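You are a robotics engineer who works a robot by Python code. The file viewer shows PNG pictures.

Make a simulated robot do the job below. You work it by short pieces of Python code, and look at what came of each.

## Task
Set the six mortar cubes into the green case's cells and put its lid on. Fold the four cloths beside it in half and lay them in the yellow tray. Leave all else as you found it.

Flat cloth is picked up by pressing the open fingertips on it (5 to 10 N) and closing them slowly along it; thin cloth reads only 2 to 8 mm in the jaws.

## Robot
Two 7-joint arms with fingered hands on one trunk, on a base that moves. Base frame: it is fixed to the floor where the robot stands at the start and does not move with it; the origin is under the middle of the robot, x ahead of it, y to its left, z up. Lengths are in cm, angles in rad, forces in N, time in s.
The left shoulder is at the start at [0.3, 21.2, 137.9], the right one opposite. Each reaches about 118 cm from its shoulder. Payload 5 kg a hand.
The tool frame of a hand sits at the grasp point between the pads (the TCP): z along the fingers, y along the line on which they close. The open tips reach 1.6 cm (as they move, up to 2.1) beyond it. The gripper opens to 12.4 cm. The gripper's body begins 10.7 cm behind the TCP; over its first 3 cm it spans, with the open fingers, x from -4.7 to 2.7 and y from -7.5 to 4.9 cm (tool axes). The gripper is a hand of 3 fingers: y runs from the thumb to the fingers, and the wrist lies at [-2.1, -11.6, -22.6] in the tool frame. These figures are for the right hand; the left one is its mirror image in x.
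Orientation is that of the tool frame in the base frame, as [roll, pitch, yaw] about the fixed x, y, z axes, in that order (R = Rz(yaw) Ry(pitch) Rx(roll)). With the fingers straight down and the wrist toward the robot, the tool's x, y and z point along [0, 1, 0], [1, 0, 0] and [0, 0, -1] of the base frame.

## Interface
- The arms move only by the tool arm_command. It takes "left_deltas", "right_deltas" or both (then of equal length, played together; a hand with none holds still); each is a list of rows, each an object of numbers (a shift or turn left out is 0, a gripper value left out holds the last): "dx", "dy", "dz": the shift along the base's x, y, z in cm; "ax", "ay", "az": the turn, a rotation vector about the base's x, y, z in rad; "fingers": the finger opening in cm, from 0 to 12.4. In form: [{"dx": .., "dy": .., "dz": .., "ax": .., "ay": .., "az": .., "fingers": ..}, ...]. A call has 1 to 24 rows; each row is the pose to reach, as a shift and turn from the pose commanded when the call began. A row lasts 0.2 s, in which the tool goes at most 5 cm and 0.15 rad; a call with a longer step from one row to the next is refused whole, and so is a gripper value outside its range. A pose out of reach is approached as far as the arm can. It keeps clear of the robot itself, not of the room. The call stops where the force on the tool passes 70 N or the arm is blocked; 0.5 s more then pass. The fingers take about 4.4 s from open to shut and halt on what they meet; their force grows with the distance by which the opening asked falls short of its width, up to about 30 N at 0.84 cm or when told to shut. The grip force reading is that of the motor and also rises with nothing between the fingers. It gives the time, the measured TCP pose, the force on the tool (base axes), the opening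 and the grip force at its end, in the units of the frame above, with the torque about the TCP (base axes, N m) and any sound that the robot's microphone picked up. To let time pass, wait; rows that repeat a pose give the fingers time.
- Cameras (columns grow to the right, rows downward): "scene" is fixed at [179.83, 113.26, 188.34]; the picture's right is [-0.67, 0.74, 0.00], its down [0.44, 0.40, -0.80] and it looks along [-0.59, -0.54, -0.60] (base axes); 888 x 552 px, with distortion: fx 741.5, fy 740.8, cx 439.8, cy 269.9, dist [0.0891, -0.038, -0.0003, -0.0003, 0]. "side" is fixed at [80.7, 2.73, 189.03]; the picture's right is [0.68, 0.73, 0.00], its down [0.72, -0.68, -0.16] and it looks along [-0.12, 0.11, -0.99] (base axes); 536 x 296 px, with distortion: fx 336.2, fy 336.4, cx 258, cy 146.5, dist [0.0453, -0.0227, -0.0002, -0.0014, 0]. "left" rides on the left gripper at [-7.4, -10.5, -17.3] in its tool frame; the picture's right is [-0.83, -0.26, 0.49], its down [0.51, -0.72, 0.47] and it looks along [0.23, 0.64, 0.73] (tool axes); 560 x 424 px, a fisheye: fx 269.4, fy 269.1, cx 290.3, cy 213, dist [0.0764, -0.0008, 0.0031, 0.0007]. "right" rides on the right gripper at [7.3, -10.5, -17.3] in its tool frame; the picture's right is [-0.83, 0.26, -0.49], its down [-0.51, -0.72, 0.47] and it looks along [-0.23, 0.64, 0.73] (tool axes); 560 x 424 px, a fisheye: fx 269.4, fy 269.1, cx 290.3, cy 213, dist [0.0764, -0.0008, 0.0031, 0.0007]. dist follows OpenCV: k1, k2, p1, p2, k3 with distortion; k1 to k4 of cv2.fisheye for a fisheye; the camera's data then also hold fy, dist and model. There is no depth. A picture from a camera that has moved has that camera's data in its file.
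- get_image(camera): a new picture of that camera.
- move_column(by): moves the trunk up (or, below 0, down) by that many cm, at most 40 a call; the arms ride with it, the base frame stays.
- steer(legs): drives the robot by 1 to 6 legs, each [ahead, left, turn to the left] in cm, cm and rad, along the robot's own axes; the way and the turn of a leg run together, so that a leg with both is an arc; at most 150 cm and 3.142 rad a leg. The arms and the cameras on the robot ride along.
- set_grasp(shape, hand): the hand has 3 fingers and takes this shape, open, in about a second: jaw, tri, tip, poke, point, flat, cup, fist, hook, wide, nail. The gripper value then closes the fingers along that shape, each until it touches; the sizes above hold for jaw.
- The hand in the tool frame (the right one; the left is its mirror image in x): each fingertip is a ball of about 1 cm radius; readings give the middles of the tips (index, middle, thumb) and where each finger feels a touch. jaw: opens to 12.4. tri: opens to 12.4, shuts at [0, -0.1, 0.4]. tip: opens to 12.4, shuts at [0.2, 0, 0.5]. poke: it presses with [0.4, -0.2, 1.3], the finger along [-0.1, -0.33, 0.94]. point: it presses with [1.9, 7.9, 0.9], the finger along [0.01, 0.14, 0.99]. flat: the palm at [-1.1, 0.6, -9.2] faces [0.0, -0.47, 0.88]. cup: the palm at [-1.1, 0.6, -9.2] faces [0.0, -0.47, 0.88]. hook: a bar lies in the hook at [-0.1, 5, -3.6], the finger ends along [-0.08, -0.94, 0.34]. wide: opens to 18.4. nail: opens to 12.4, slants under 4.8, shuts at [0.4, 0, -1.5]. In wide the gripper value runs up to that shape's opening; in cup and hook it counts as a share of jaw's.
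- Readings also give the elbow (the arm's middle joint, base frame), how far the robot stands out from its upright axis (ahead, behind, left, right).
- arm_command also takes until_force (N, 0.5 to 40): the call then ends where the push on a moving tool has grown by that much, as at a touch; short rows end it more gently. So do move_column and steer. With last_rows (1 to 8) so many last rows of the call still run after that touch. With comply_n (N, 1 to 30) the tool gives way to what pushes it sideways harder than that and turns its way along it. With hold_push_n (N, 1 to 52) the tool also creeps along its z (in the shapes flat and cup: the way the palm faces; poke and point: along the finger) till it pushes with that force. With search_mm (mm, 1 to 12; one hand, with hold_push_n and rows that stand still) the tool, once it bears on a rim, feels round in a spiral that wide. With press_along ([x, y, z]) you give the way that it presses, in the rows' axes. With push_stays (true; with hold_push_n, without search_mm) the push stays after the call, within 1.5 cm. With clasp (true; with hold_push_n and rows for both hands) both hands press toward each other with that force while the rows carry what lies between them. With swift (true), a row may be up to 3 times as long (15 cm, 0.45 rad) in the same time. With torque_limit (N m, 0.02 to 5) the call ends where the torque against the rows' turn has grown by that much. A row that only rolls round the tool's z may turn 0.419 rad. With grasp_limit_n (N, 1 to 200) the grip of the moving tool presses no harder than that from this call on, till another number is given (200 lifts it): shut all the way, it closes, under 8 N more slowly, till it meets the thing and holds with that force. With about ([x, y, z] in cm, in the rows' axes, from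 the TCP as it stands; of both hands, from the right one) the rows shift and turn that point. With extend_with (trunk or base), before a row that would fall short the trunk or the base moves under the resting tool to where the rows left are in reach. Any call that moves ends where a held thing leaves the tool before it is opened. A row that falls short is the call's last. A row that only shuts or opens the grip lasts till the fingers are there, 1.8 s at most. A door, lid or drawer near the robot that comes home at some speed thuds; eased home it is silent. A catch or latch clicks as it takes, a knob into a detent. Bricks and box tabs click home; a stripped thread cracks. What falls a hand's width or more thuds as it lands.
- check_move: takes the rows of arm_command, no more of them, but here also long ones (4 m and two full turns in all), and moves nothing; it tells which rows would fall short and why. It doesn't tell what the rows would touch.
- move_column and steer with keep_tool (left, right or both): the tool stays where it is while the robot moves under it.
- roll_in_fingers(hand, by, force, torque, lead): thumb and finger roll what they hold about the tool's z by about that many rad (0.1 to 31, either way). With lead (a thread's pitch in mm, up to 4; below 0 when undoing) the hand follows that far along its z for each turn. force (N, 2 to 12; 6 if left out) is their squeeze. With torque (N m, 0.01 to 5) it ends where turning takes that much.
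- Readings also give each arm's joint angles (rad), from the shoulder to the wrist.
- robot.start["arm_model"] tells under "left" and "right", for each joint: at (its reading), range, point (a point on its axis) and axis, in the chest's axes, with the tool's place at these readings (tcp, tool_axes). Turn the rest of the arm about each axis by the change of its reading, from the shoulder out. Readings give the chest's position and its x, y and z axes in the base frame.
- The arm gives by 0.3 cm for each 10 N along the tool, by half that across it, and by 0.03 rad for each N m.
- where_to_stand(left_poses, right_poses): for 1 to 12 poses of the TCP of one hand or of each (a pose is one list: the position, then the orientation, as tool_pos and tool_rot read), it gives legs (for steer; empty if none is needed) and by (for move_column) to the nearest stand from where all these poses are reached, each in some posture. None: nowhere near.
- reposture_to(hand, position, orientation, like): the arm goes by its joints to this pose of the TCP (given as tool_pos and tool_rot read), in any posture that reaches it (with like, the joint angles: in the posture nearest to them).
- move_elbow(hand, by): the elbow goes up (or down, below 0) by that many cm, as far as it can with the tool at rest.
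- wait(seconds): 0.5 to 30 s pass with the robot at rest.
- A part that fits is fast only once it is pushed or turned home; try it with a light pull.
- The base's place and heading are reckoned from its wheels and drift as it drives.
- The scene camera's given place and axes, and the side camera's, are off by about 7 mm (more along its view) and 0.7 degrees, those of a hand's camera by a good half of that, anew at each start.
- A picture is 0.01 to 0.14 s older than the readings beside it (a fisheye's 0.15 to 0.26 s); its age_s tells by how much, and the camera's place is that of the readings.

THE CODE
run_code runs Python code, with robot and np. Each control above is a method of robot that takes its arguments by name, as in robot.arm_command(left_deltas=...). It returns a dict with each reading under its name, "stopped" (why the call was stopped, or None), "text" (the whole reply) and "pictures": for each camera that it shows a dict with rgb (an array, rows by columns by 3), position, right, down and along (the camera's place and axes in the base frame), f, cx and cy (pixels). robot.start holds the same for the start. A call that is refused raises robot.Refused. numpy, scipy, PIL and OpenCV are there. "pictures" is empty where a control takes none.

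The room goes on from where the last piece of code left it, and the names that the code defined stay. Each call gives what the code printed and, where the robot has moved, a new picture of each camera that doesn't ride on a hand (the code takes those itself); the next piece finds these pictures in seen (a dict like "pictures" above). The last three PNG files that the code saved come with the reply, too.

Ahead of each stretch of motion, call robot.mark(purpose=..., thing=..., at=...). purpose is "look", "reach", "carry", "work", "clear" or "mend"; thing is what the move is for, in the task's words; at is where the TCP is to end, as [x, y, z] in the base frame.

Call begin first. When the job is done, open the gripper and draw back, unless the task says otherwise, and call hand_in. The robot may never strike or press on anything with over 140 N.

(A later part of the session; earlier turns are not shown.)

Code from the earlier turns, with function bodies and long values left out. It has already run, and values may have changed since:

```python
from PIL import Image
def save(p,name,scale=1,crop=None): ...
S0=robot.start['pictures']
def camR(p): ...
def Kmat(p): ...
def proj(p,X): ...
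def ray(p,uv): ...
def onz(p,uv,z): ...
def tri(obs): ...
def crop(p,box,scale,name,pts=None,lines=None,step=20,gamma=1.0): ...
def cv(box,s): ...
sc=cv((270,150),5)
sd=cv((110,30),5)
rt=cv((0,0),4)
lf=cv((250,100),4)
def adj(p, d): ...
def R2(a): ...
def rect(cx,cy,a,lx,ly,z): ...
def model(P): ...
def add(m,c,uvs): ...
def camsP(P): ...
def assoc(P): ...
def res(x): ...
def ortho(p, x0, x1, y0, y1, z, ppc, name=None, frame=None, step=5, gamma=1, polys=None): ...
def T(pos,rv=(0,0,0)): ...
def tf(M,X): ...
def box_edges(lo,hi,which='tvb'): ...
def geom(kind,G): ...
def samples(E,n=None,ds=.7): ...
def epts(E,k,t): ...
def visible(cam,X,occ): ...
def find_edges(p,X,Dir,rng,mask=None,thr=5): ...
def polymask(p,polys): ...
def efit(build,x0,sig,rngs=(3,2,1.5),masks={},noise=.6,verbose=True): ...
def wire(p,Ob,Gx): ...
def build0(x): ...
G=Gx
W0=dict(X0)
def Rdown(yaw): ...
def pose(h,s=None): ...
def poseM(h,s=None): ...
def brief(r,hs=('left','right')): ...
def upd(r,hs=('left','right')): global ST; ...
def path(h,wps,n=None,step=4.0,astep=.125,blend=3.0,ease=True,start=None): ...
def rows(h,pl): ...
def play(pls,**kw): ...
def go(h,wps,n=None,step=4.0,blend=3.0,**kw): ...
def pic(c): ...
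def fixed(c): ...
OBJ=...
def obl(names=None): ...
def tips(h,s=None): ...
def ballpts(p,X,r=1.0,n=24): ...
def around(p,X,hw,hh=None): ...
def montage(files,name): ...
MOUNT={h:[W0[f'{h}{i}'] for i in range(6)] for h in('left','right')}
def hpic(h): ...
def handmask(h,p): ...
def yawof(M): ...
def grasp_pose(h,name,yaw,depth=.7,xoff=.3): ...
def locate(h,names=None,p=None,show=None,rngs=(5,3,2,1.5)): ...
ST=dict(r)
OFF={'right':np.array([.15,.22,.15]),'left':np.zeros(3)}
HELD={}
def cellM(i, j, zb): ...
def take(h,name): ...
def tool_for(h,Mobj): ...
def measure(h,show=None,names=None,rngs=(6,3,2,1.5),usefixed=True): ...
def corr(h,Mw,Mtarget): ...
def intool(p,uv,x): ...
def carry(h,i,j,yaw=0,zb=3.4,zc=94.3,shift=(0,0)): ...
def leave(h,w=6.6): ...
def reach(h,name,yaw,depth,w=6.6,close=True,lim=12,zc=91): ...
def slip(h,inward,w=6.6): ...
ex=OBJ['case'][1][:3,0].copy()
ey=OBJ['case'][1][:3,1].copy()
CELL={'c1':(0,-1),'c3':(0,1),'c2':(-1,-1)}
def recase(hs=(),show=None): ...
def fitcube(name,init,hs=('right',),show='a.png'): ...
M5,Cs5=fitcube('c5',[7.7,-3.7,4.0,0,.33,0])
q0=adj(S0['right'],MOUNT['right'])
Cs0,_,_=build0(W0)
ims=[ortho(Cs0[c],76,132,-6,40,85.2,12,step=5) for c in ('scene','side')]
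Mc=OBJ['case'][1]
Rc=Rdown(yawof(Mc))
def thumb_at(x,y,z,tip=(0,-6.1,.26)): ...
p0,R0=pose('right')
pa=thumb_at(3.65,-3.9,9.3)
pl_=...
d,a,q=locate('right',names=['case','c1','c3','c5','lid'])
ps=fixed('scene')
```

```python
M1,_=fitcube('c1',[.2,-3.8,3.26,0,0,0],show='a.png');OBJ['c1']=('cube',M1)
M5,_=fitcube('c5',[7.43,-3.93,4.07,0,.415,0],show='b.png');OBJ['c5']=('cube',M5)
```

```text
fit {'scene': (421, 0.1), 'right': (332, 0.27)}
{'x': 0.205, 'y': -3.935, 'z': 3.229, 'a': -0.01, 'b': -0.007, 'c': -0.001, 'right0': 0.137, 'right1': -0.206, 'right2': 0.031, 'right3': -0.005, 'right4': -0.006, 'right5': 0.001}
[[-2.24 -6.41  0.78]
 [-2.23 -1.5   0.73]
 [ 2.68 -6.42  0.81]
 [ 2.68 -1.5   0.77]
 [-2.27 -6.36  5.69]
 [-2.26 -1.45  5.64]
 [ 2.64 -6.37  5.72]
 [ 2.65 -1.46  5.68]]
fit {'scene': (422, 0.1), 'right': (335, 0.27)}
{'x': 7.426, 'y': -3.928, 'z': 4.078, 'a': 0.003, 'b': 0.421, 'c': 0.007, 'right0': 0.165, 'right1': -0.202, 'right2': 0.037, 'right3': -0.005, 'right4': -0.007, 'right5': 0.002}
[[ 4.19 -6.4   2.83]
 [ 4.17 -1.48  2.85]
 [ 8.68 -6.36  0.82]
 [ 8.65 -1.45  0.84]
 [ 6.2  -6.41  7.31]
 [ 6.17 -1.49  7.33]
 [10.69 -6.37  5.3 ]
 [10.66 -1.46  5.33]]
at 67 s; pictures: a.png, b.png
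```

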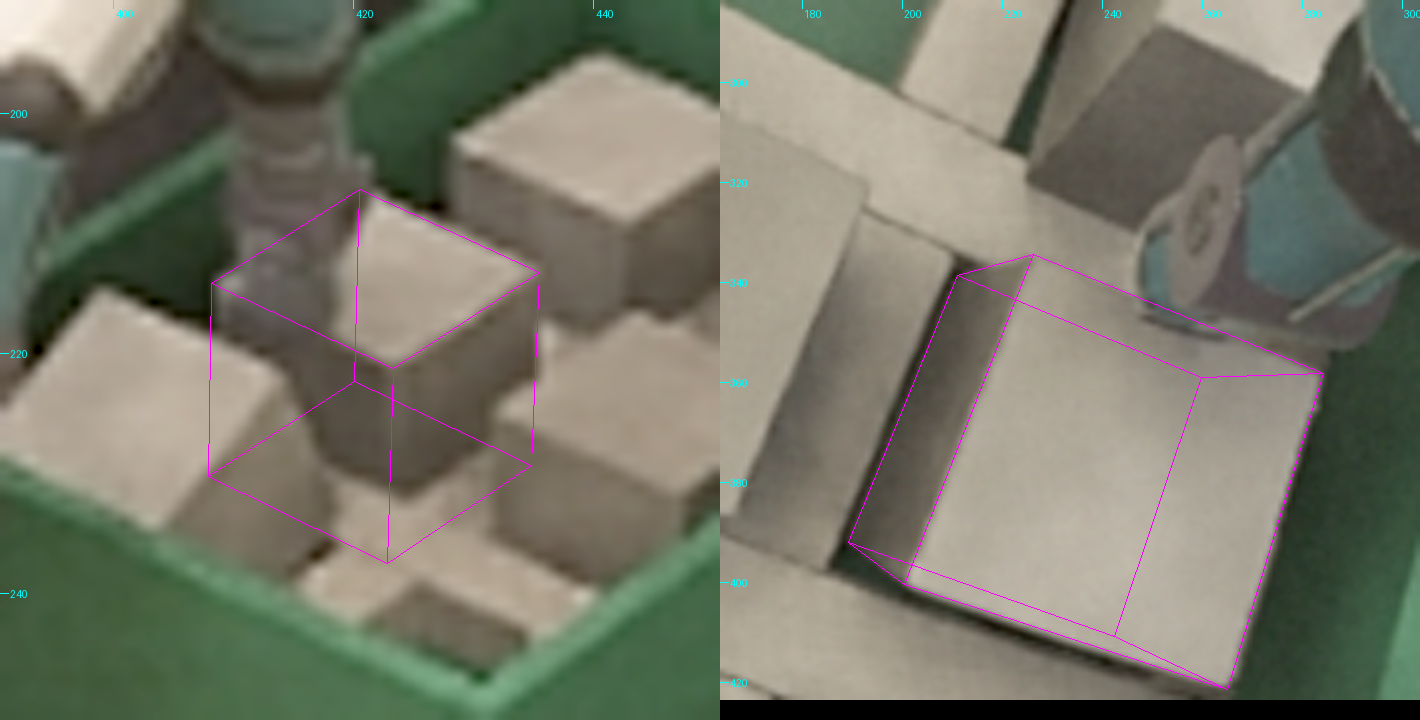

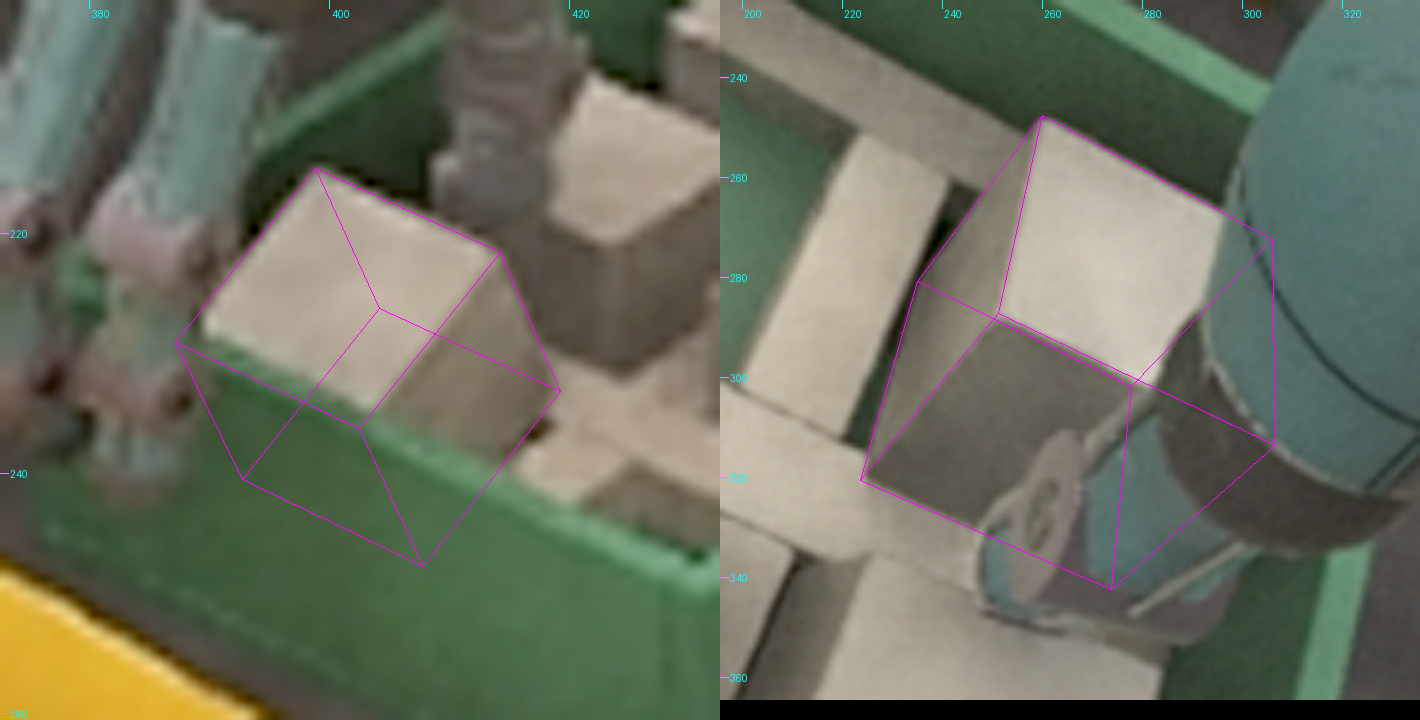

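```python
pts=[(4.0,6.7),(4.08,6.0),(4.05,5.4),(4.05,4.95),(4.3,4.75),(4.55,4.58),(4.8,4.4),(4.9,4.2)]
r=play({'right':[(thumb_at(x,-3.9,z),Rc,None) for x,z in pts]},until_force=10)
d,a,q=locate('right',names=['case','c1','c3','lid'])
print('tips in case frame',tf(np.linalg.inv(Mc),tips('right')+d))
M5,_=fitcube('c5',[7.8,-3.93,3.9,0,.33,0],show='b.png')
```

```text
t 68.7 stopped stopped in row 3 (right hand): the force on the tool changed by as much as was asked; the commanded pose now lies on the row's line, as far along as the tool got base [9.51, 26.58, 0.003]
  right [74.19, 4.79, 87.11] [-3.138, 0.004, 1.656] F [-0.2, 0.2, -0.5] M [0.0, -0.08, -0.02] w 10.22 ff 0.0 elb [23.11, -10.61, 94.69] q [0.335, 0.356, -0.223, 1.878, 0.276, -1.367, 0.232]
  extra {"right joints allow a turn about the tool's z of": [2.269, -3.665], 'stopped in row 3 (right hand)': "the force on the tool changed by as much as was asked; the commanded pose now lies on the row's line, as far along as the tool got"}
fit {'right': (329, 0.21)}
true-told {'x': 0.087, 'y': 0.041, 'z': 0.012, 'a': 0.003, 'b': 0.008, 'c': -0.0}
tips in case frame [[16.03 -3.07  6.45]
 [16.09 -5.56  6.51]
 [ 4.   -3.99  6.57]]
fit {'scene': (420, 0.1), 'right': (326, 0.24)}
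{'x': 7.437, 'y': -3.925, 'z': 4.075, 'a': 0.003, 'b': 0.421, 'c': 0.01, 'right0': 0.165, 'right1': -0.205, 'right2': 0.073, 'right3': -0.005, 'right4': -0.007, 'right5': 0.001}
[[ 4.21 -6.41  2.83]
 [ 4.17 -1.49  2.85]
 [ 8.7  -6.35  0.82]
 [ 8.65 -1.44  0.84]
 [ 6.22 -6.41  7.31]
 [ 6.18 -1.5   7.33]
 [10.71 -6.36  5.3 ]
 [10.66 -1.44  5.32]]
at 69 s; pictures: scene, side, b.png
```

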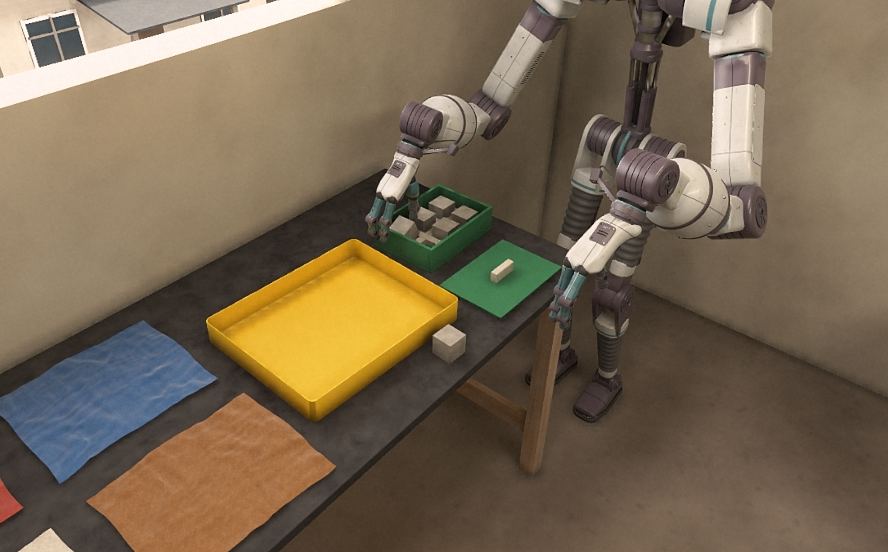

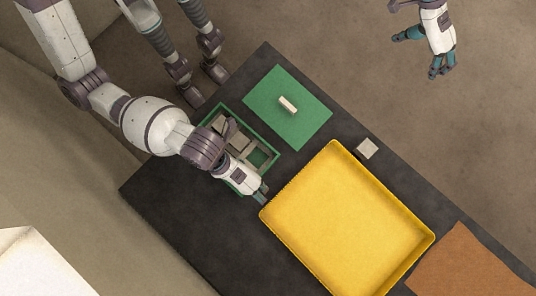

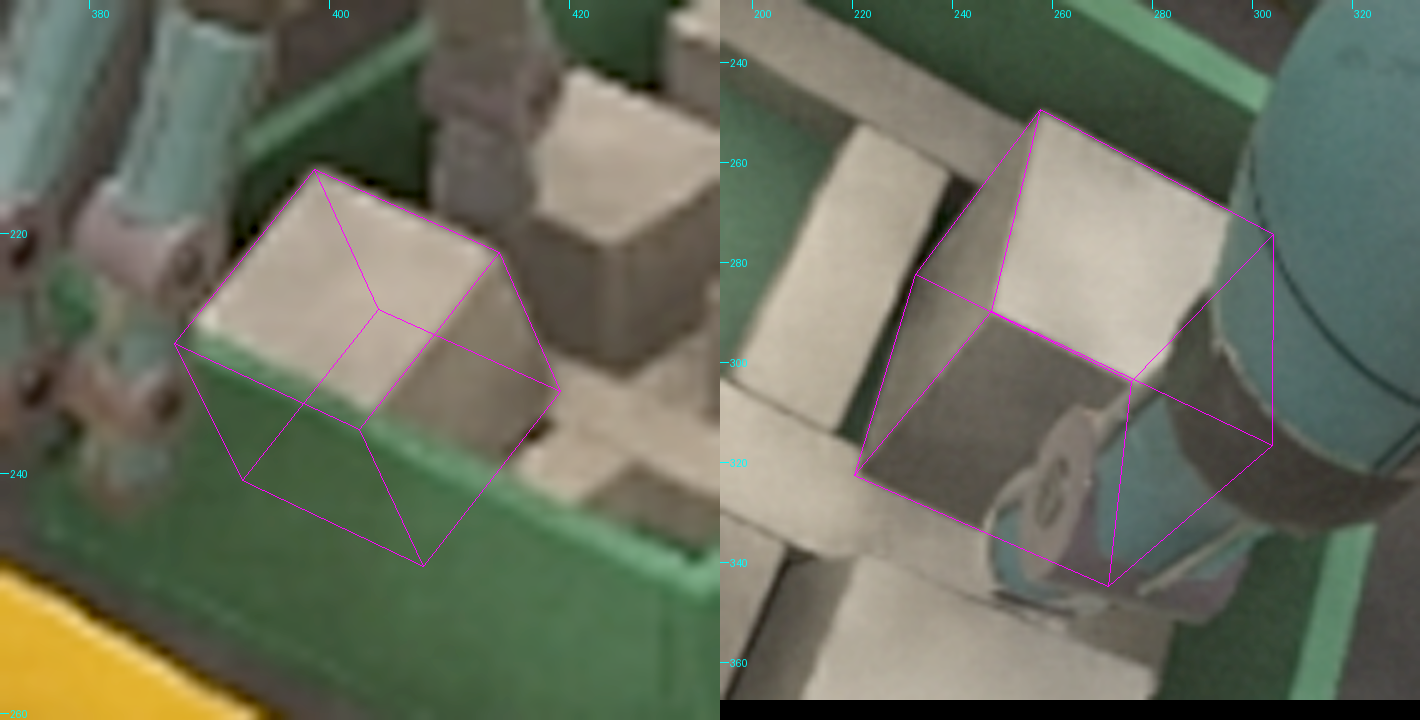

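```python
p0,R0=pose('right');p1=p0+.25*ex+[0,0,-.4]
r=play({'right':[(p1,R0,None),(p1,R0,None)]})
d,a,q=locate('right',names=['case','c1','c3','lid'])
print('tips in case frame',tf(np.linalg.inv(Mc),tips('right')+d))
if 'right_touch' in r: print('touch',tf(np.linalg.inv(Mc),tf(poseM('right'),r['right_touch'])+d))
crop(q,(210,270,330,380),8,'a.png',pts=ballpts(q,tips('right')+d),gamma=.8)
```

```text
t 70.0 stopped None base [9.51, 26.59, 0.003]
  right [74.45, 4.81, 86.75] [3.136, -0.002, 1.657] F [0.4, -0.1, -0.8] M [0.04, 0.01, 0.03] w 10.37 ff 0.1 elb [22.99, -10.58, 94.59] q [0.332, 0.354, -0.222, 1.869, 0.276, -1.347, 0.23]
  extra {"right joints allow a turn about the tool's z of": [2.269, -3.665]}
fit {'right': (324, 0.23)}
true-told {'x': 0.104, 'y': 0.041, 'z': 0.234, 'a': 0.003, 'b': 0.001, 'c': 0.0}
tips in case frame [[16.31 -3.07  6.37]
 [16.37 -5.56  6.41]
 [ 4.19 -4.04  6.43]]
at 70 s; pictures: scene, side, a.png
```

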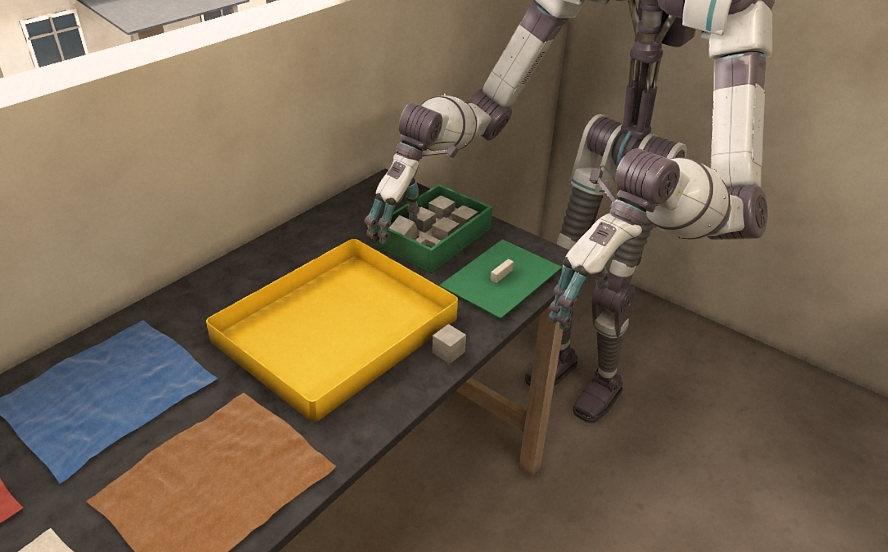

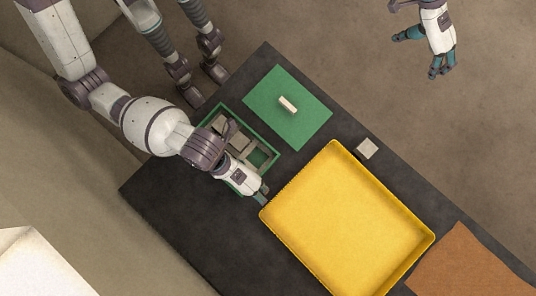

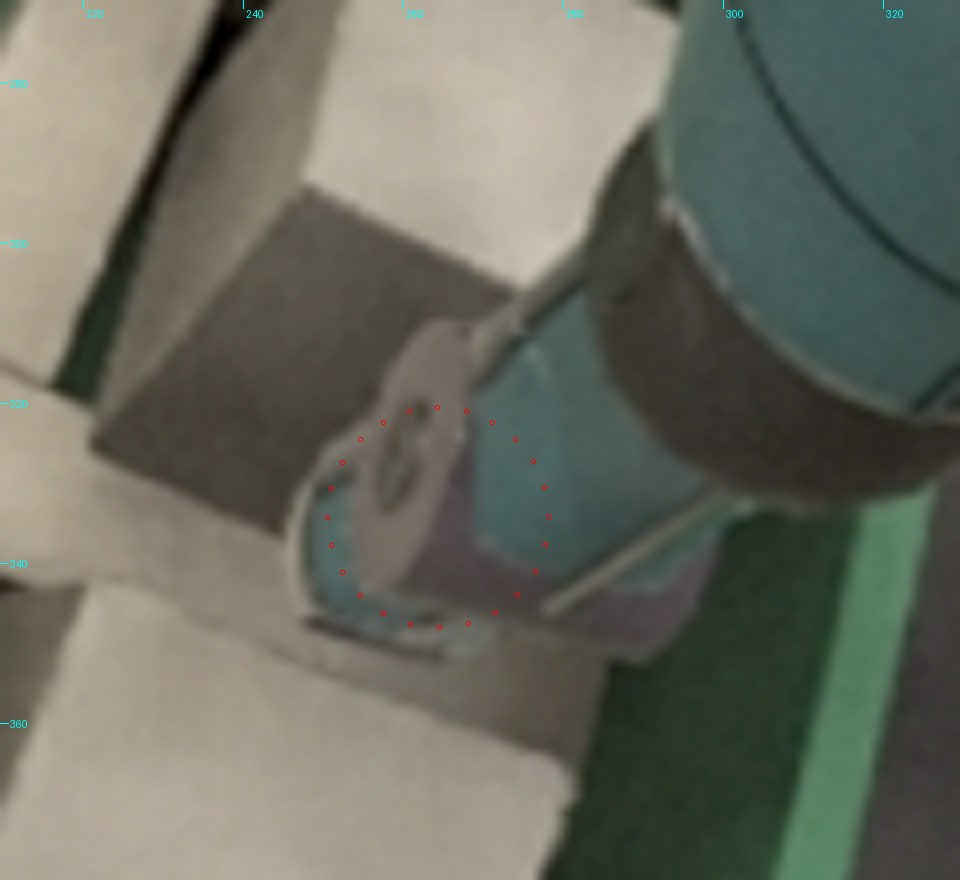

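```python
p0,R0=pose('right');cur=np.array([4.19,6.43])
pts=[(4.4,6.3),(4.42,5.8),(4.42,5.3),(4.5,4.95),(4.72,4.68),(4.98,4.4)]
r=play({'right':[(p0+(x-cur[0])*ex+.1*ey+[0,0,z-cur[1]],R0,None) for x,z in pts]},until_force=12)
d,a,q=locate('right',names=['case','c1','c3','lid'])
print('tips in case frame',tf(np.linalg.inv(Mc),tips('right')+d))
M5,_=fitcube('c5',[7.8,-3.93,3.9,0,.33,0],show='b.png')
```

```text
t 71.7 stopped None base [9.51, 26.59, 0.003]
  right [75.17, 5.0, 84.74] [3.14, -0.002, 1.658] F [-1.2, -0.1, 0.1] M [-0.02, 0.08, 0.01] w 10.16 ff 0.1 elb [23.09, -10.1, 94.5] q [0.333, 0.346, -0.232, 1.822, 0.267, -1.307, 0.225]
  extra {'right_touch': [None, None, [0.02, -5.5, 0.66]], "right joints allow a turn about the tool's z of": [2.443, -3.665]}
fit {'right': (291, 0.21)}
true-told {'x': 0.066, 'y': 0.035, 'z': 0.221, 'a': 0.003, 'b': 0.002, 'c': -0.001}
tips in case frame [[17.   -2.94  4.32]
 [17.07 -5.43  4.37]
 [ 4.59 -3.84  4.49]]
fit {'scene': (407, 0.1), 'right': (278, 0.28)}
{'x': 7.863, 'y': -4.017, 'z': 3.834, 'a': -0.002, 'b': 0.337, 'c': 0.018, 'right0': 0.24, 'right1': -0.177, 'right2': -0.108, 'right3': -0.001, 'right4': -0.005, 'right5': 0.005}
[[ 4.78 -6.53  2.33]
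 [ 4.69 -1.62  2.33]
 [ 9.41 -6.44  0.7 ]
 [ 9.32 -1.53  0.71]
 [ 6.4  -6.5   6.96]
 [ 6.31 -1.59  6.97]
 [11.04 -6.42  5.34]
 [10.95 -1.51  5.34]]
at 72 s; pictures: scene, side, b.png
```

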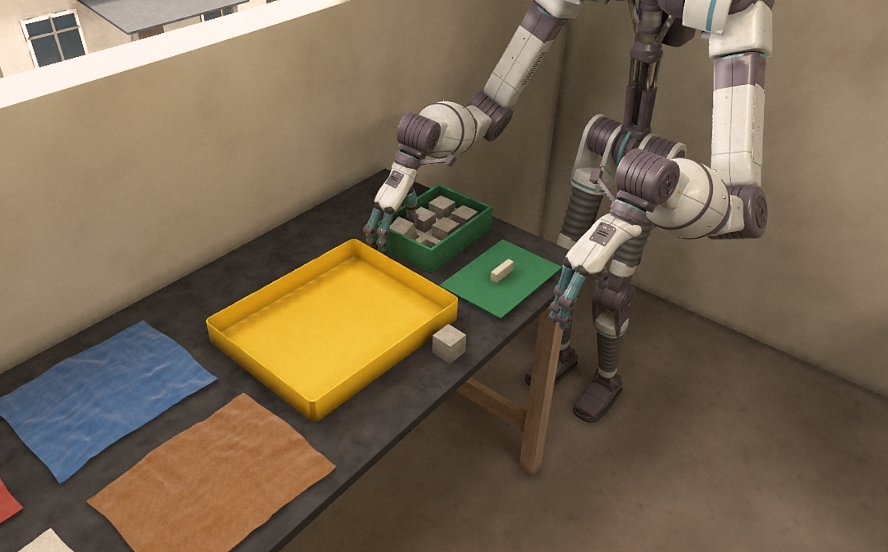

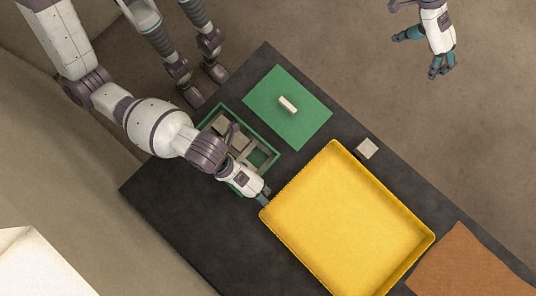

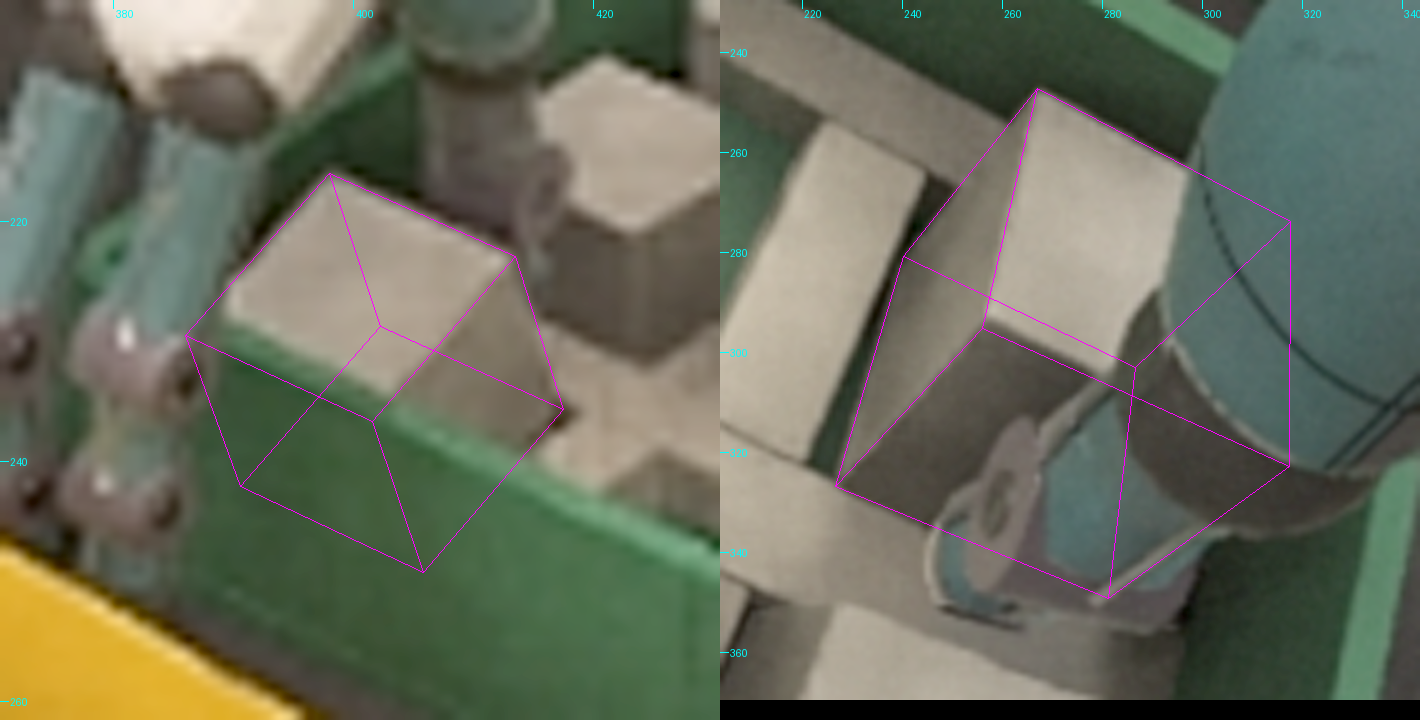

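```python
p0,R0=pose('right')
pts=[(.15,-.2),(.15,-.5),(0,-.8),(-.35,-.85),(-.6,-.6),(-.6,.3),(-.55,1.5),(-.4,3.2),(0,4.3)]
r=play({'right':[(p0+x*ex+[0,0,z],R0,None) for x,z in pts]},until_force=14)
M5,_=fitcube('c5',[7.6,-3.93,3.3,0,.03,0],show='b.png')
```

```text
t 75.2 stopped None base [9.51, 26.59, 0.003]
  right [75.21, 5.01, 89.04] [3.136, -0.002, 1.656] F [0.2, -0.1, -0.1] M [0.02, 0.02, 0.01] w 10.29 ff 0.1 elb [24.49, -10.48, 95.1] q [0.367, 0.354, -0.222, 1.88, 0.284, -1.391, 0.234]
  extra {"right joints allow a turn about the tool's z of": [2.269, -3.665]}
fit {'scene': (431, 0.12), 'right': (338, 0.3)}
{'x': 7.668, 'y': -3.959, 'z': 3.28, 'a': -0.002, 'b': -0.004, 'c': -0.001, 'right0': 0.094, 'right1': 0.013, 'right2': -0.085, 'right3': 0.002, 'right4': -0.002, 'right5': 0.004}
[[ 5.22 -6.42  0.82]
 [ 5.22 -1.5   0.81]
 [10.13 -6.42  0.84]
 [10.14 -1.51  0.83]
 [ 5.2  -6.41  5.73]
 [ 5.21 -1.5   5.72]
 [10.11 -6.41  5.75]
 [10.12 -1.5   5.74]]
at 75 s; pictures: scene, side, b.png
```

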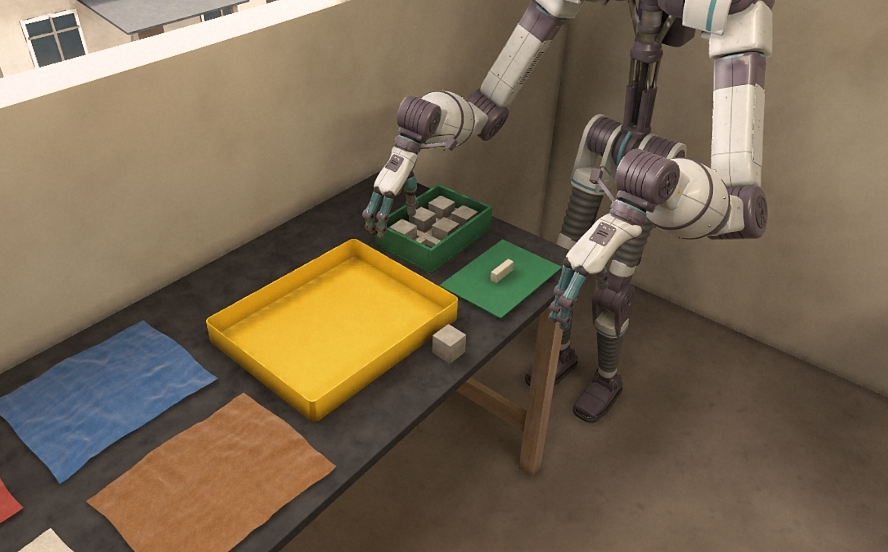

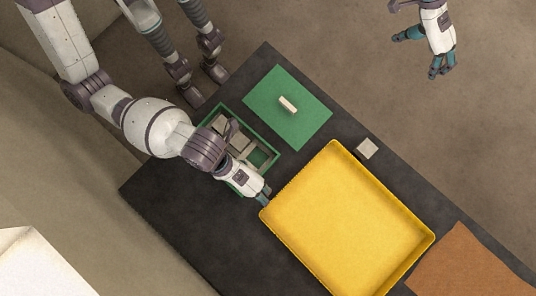

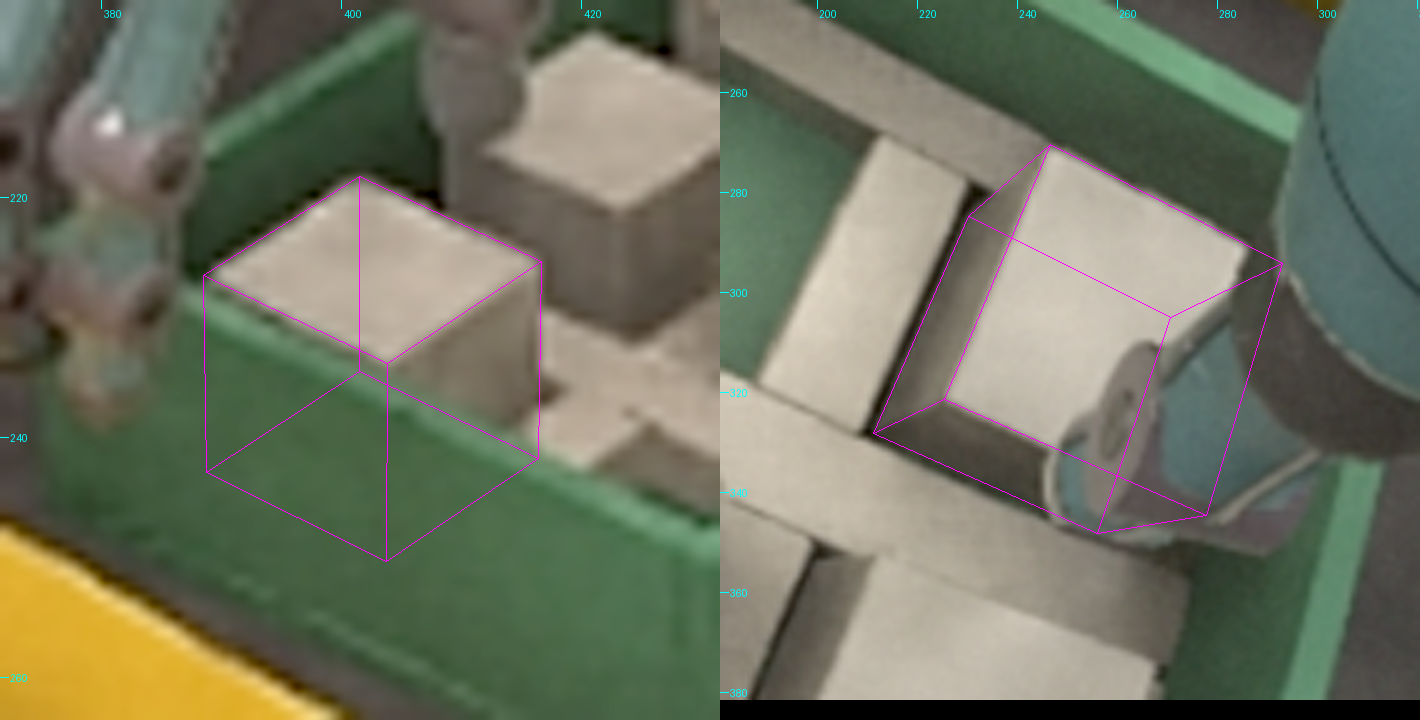

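```python
OBJ['c5']=('cube',M5)
gp,gR=grasp_pose('left','c6',0,depth=.6)
robot.mark(purpose='reach',thing='mortar cube',at=gp.round(1).tolist())
p0,R0=pose('right')
pl_l=path('left',[(gp+[-1,3,10],gR,7.4),(gp+[0,0,2.5],gR,7.0)],n=13)
pl_r=path('right',[(p0+[-1,-1,6],None),([54,-11,100],Rdown(-.1))],n=13)
r=play({'left':pl_l,'right':pl_r})
recase()
d,a,q=locate('left',names=['c6','lid','case'],show='a.png')
ps=fixed('scene');crop(ps,around(ps,tips('left'),45),8,'b.png',pts=ballpts(ps,tips('left')+d,n=10),gamma=.7)
print(ST['left_fingertips'])
```

```text
t 79.1 stopped None base [9.51, 26.59, 0.003]
  left [92.77, 38.7, 87.41] [3.133, 0.0, 1.579] F [0.1, 0.1, 0.0] M [-0.02, 0.02, -0.03] w 7.06 ff 0.1 elb [40.41, 56.79, 102.09] q [0.749, 0.227, -0.485, 1.337, 0.197, -1.222, 0.438]
  right [53.93, -11.01, 99.96] [3.14, -0.002, 1.478] F [0.0, 0.1, -0.5] M [0.01, -0.02, 0.0] w 10.29 ff 0.0 elb [6.51, -20.08, 97.5] q [-0.054, 0.541, 0.278, 2.407, 0.518, -1.618, 0.298]
  extra {"left joints allow a turn about the tool's z of": [1.745, -1.92], "right joints allow a turn about the tool's z of": [2.094, -4.014]}
fit {'scene': (310, 0.08), 'side': (684, 0.12)}
case moved 0.05 -0.01 0.003 {'c1': [0.14, -0.15, 0.02, 0.01], 'c3': [0.21, -0.09, 0.07, 0.02], 'c2': [0.02, 0.17, 0.03, -0.01], 'c4': [-0.03, 0.1, -0.02, -0.03], 'c5': [0.19, -0.27, 0.0, 0.0]}
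fit {'left': (22, 0.06)}
true-told {'x': -0.198, 'y': 0.127, 'z': 0.018, 'a': 0.001, 'b': 0.001, 'c': 0.002}
[[-0.73, 4.52, 0.52], [1.63, 4.57, 0.49], [0.05, -4.59, 0.45]]
at 79 s; pictures: scene, side, a.png, b.png
```

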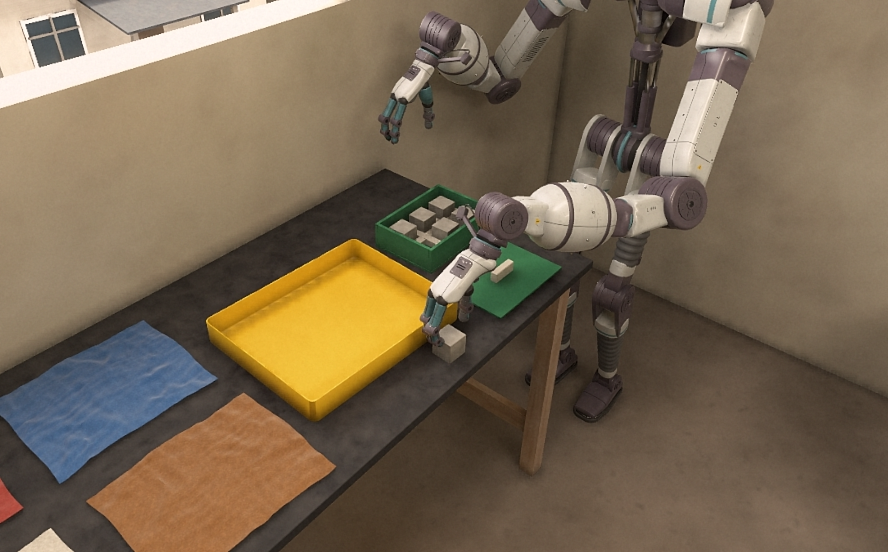

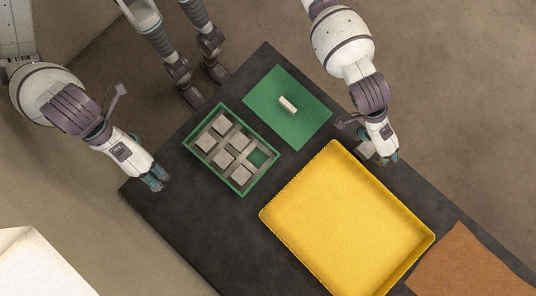

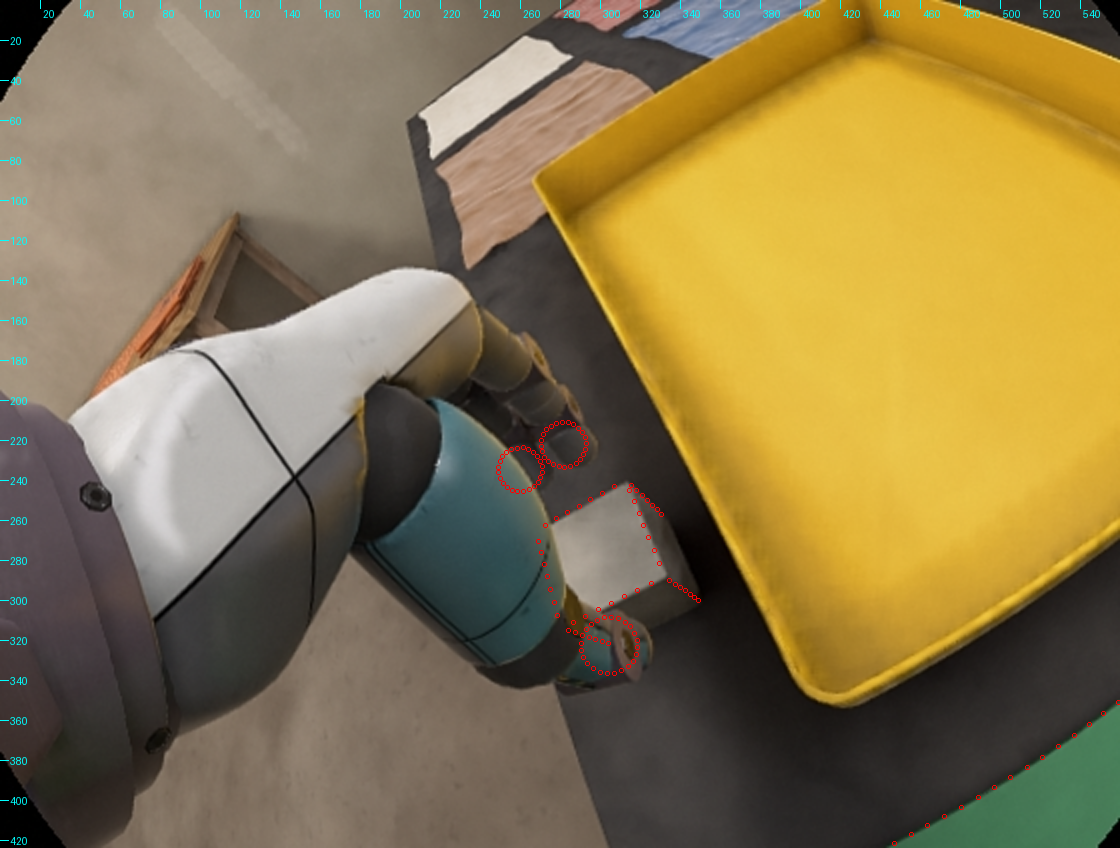

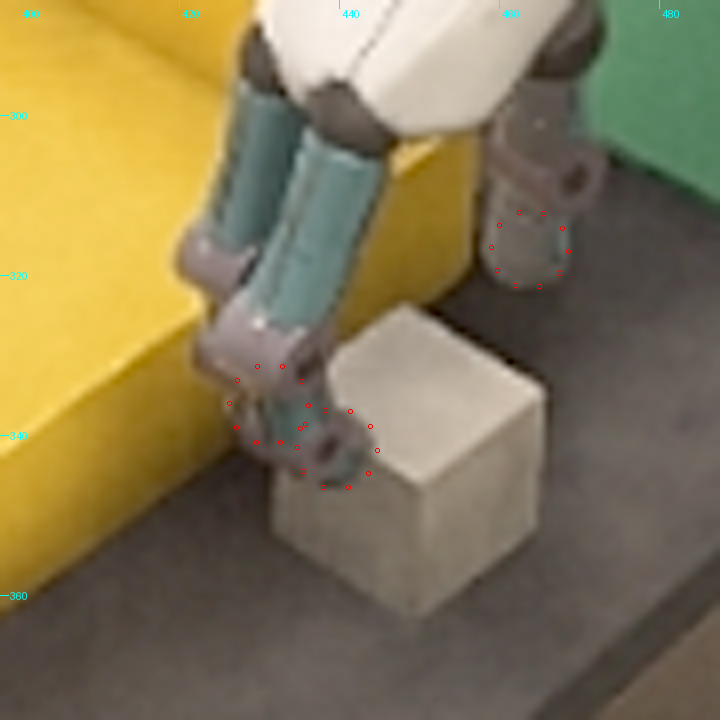

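```python
OFF['left']=np.array([-.15,.1,.08])
gp,gR=grasp_pose('left','c6',0,depth=.55);gp=gp-OFF['left'];print(gp)
pl_=path('left',[(gp,gR,6.4)],n=3)
r=play({'left':pl_+[(gp,gR,5.5),(gp,gR,3.5)]},grasp_limit_n=13)
take('left','c6')
Mw=measure('left','a.png')
print(Mw[:3,3])
```

```text
[92.81 38.62 84.87]
t 81.7 stopped None base [9.51, 26.59, 0.003]
  left [92.74, 38.67, 84.85] [-3.14, 0.0, 1.58] F [-0.2, -0.2, 0.0] M [0.05, -0.05, 0.03] w 4.59 ff 13.1 elb [40.1, 56.29, 101.71] q [0.74, 0.218, -0.489, 1.292, 0.192, -1.183, 0.435]
  extra {'left_mean force': [0.25, -0.2, 0.01], 'left_touch': [[-0.87, 2.55, 0.44], [1.69, 2.55, 0.53], [0.0, -2.47, 0.28]], 'right_mean force': [0.29, 0.3, -0.18], "left joints allow a turn about the tool's z of": [1.745, -1.745]}
held [0.25 0.04 2.33]
fit {'left': (38, 0.08), 'scene': (38, 0.16)}
{'x': -0.079, 'y': 0.298, 'z': 0.389, 'a': -0.005, 'b': -0.002, 'c': 0.004, 'hx': -0.113, 'hy': -0.059, 'hz': -0.099, 'ha': 0.002, 'hb': -0.004, 'hc': -0.005}
in case frame [31.27 28.59  2.67] [-0.003, -0.004, -0.08]
[92.59 39.15 82.81]
at 82 s; pictures: scene, side, a.png
```

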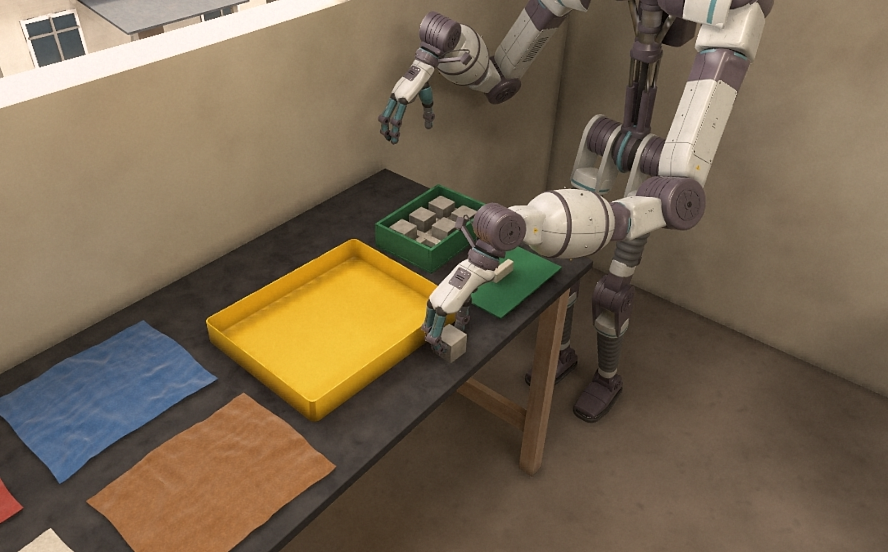

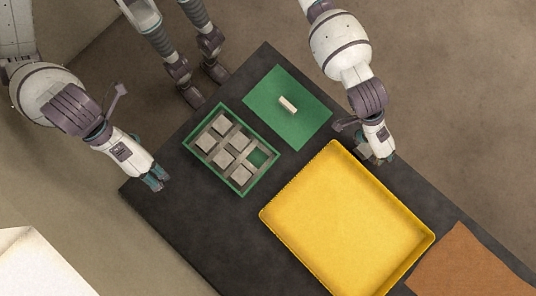

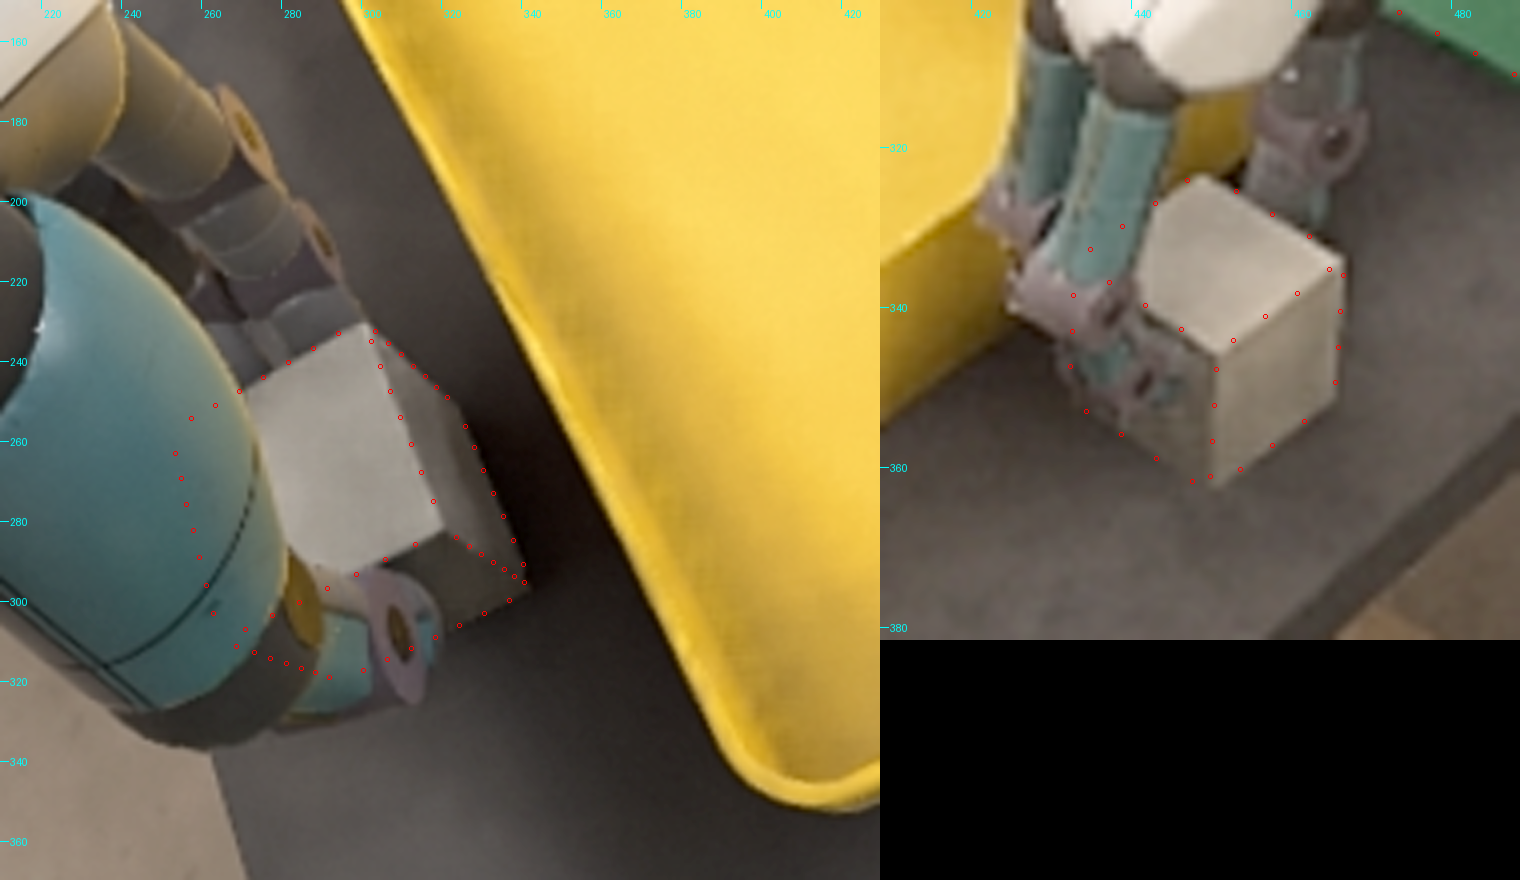

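```python
HELD['left']=('c6',HELD['left'][1]@T((-.11,-.06,-.12)))
OFF['left']=np.array([-.05,.15,.2])
p0,R0=pose('left');p1,R1=tool_for('left',cellM(1,1,3.4)@T((0,-.03,0),(0,0,-np.pi/2)))
pl_=path('left',[([p0[0],p0[1],94.5],R0),([p1[0],p1[1],94.5],R1),(p1,R1)],step=3.3,blend=2.2)
print(len(pl_),robot.check_move(left_deltas=rows('left',pl_))['text'][:400])
robot.mark(purpose='carry',thing='mortar cube',at=(p1-[0,0,1.1]).round(1).tolist())
play({'left':pl_})
Mw=measure('left','a.png')
```

```text
19 every row is in reach
left fingertips at the last pose, as now bent (base frame): [[70.2, 8.6, 87.8], [72.7, 8.8, 87.8], [70.6, 15.2, 88.0]]
t 86.7 stopped None base [9.51, 26.59, 0.003]
  left [70.89, 11.94, 88.32] [-3.136, -0.005, 0.085] F [-0.1, 0.1, -2.3] M [0.0, 0.01, 0.0] w 4.46 ff 13.3 elb [41.49, 54.7, 102.61] q [0.791, 0.202, -0.85, 1.515, 1.011, -1.304, -0.642]
  extra {'left_touch': [[-0.81, 2.48, 0.47], [1.65, 2.54, 0.52], [0.05, -2.51, 0.4]], "left joints allow a turn about the tool's z of": [2.618, -2.618]}
fit {'left': (503, 0.16), 'scene': (30, 0.19)}
{'x': 0.112, 'y': 0.139, 'z': 0.083, 'a': -0.005, 'b': 0.007, 'c': 0.001, 'hx': 0.03, 'hy': 0.015, 'hz': 0.129, 'ha': -0.02, 'hb': 0.008, 'hc': 0.011}
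in case frame [7.57 3.58 5.94] [-0.01, 0.025, -1.563]
at 87 s; pictures: scene, side, a.png
```

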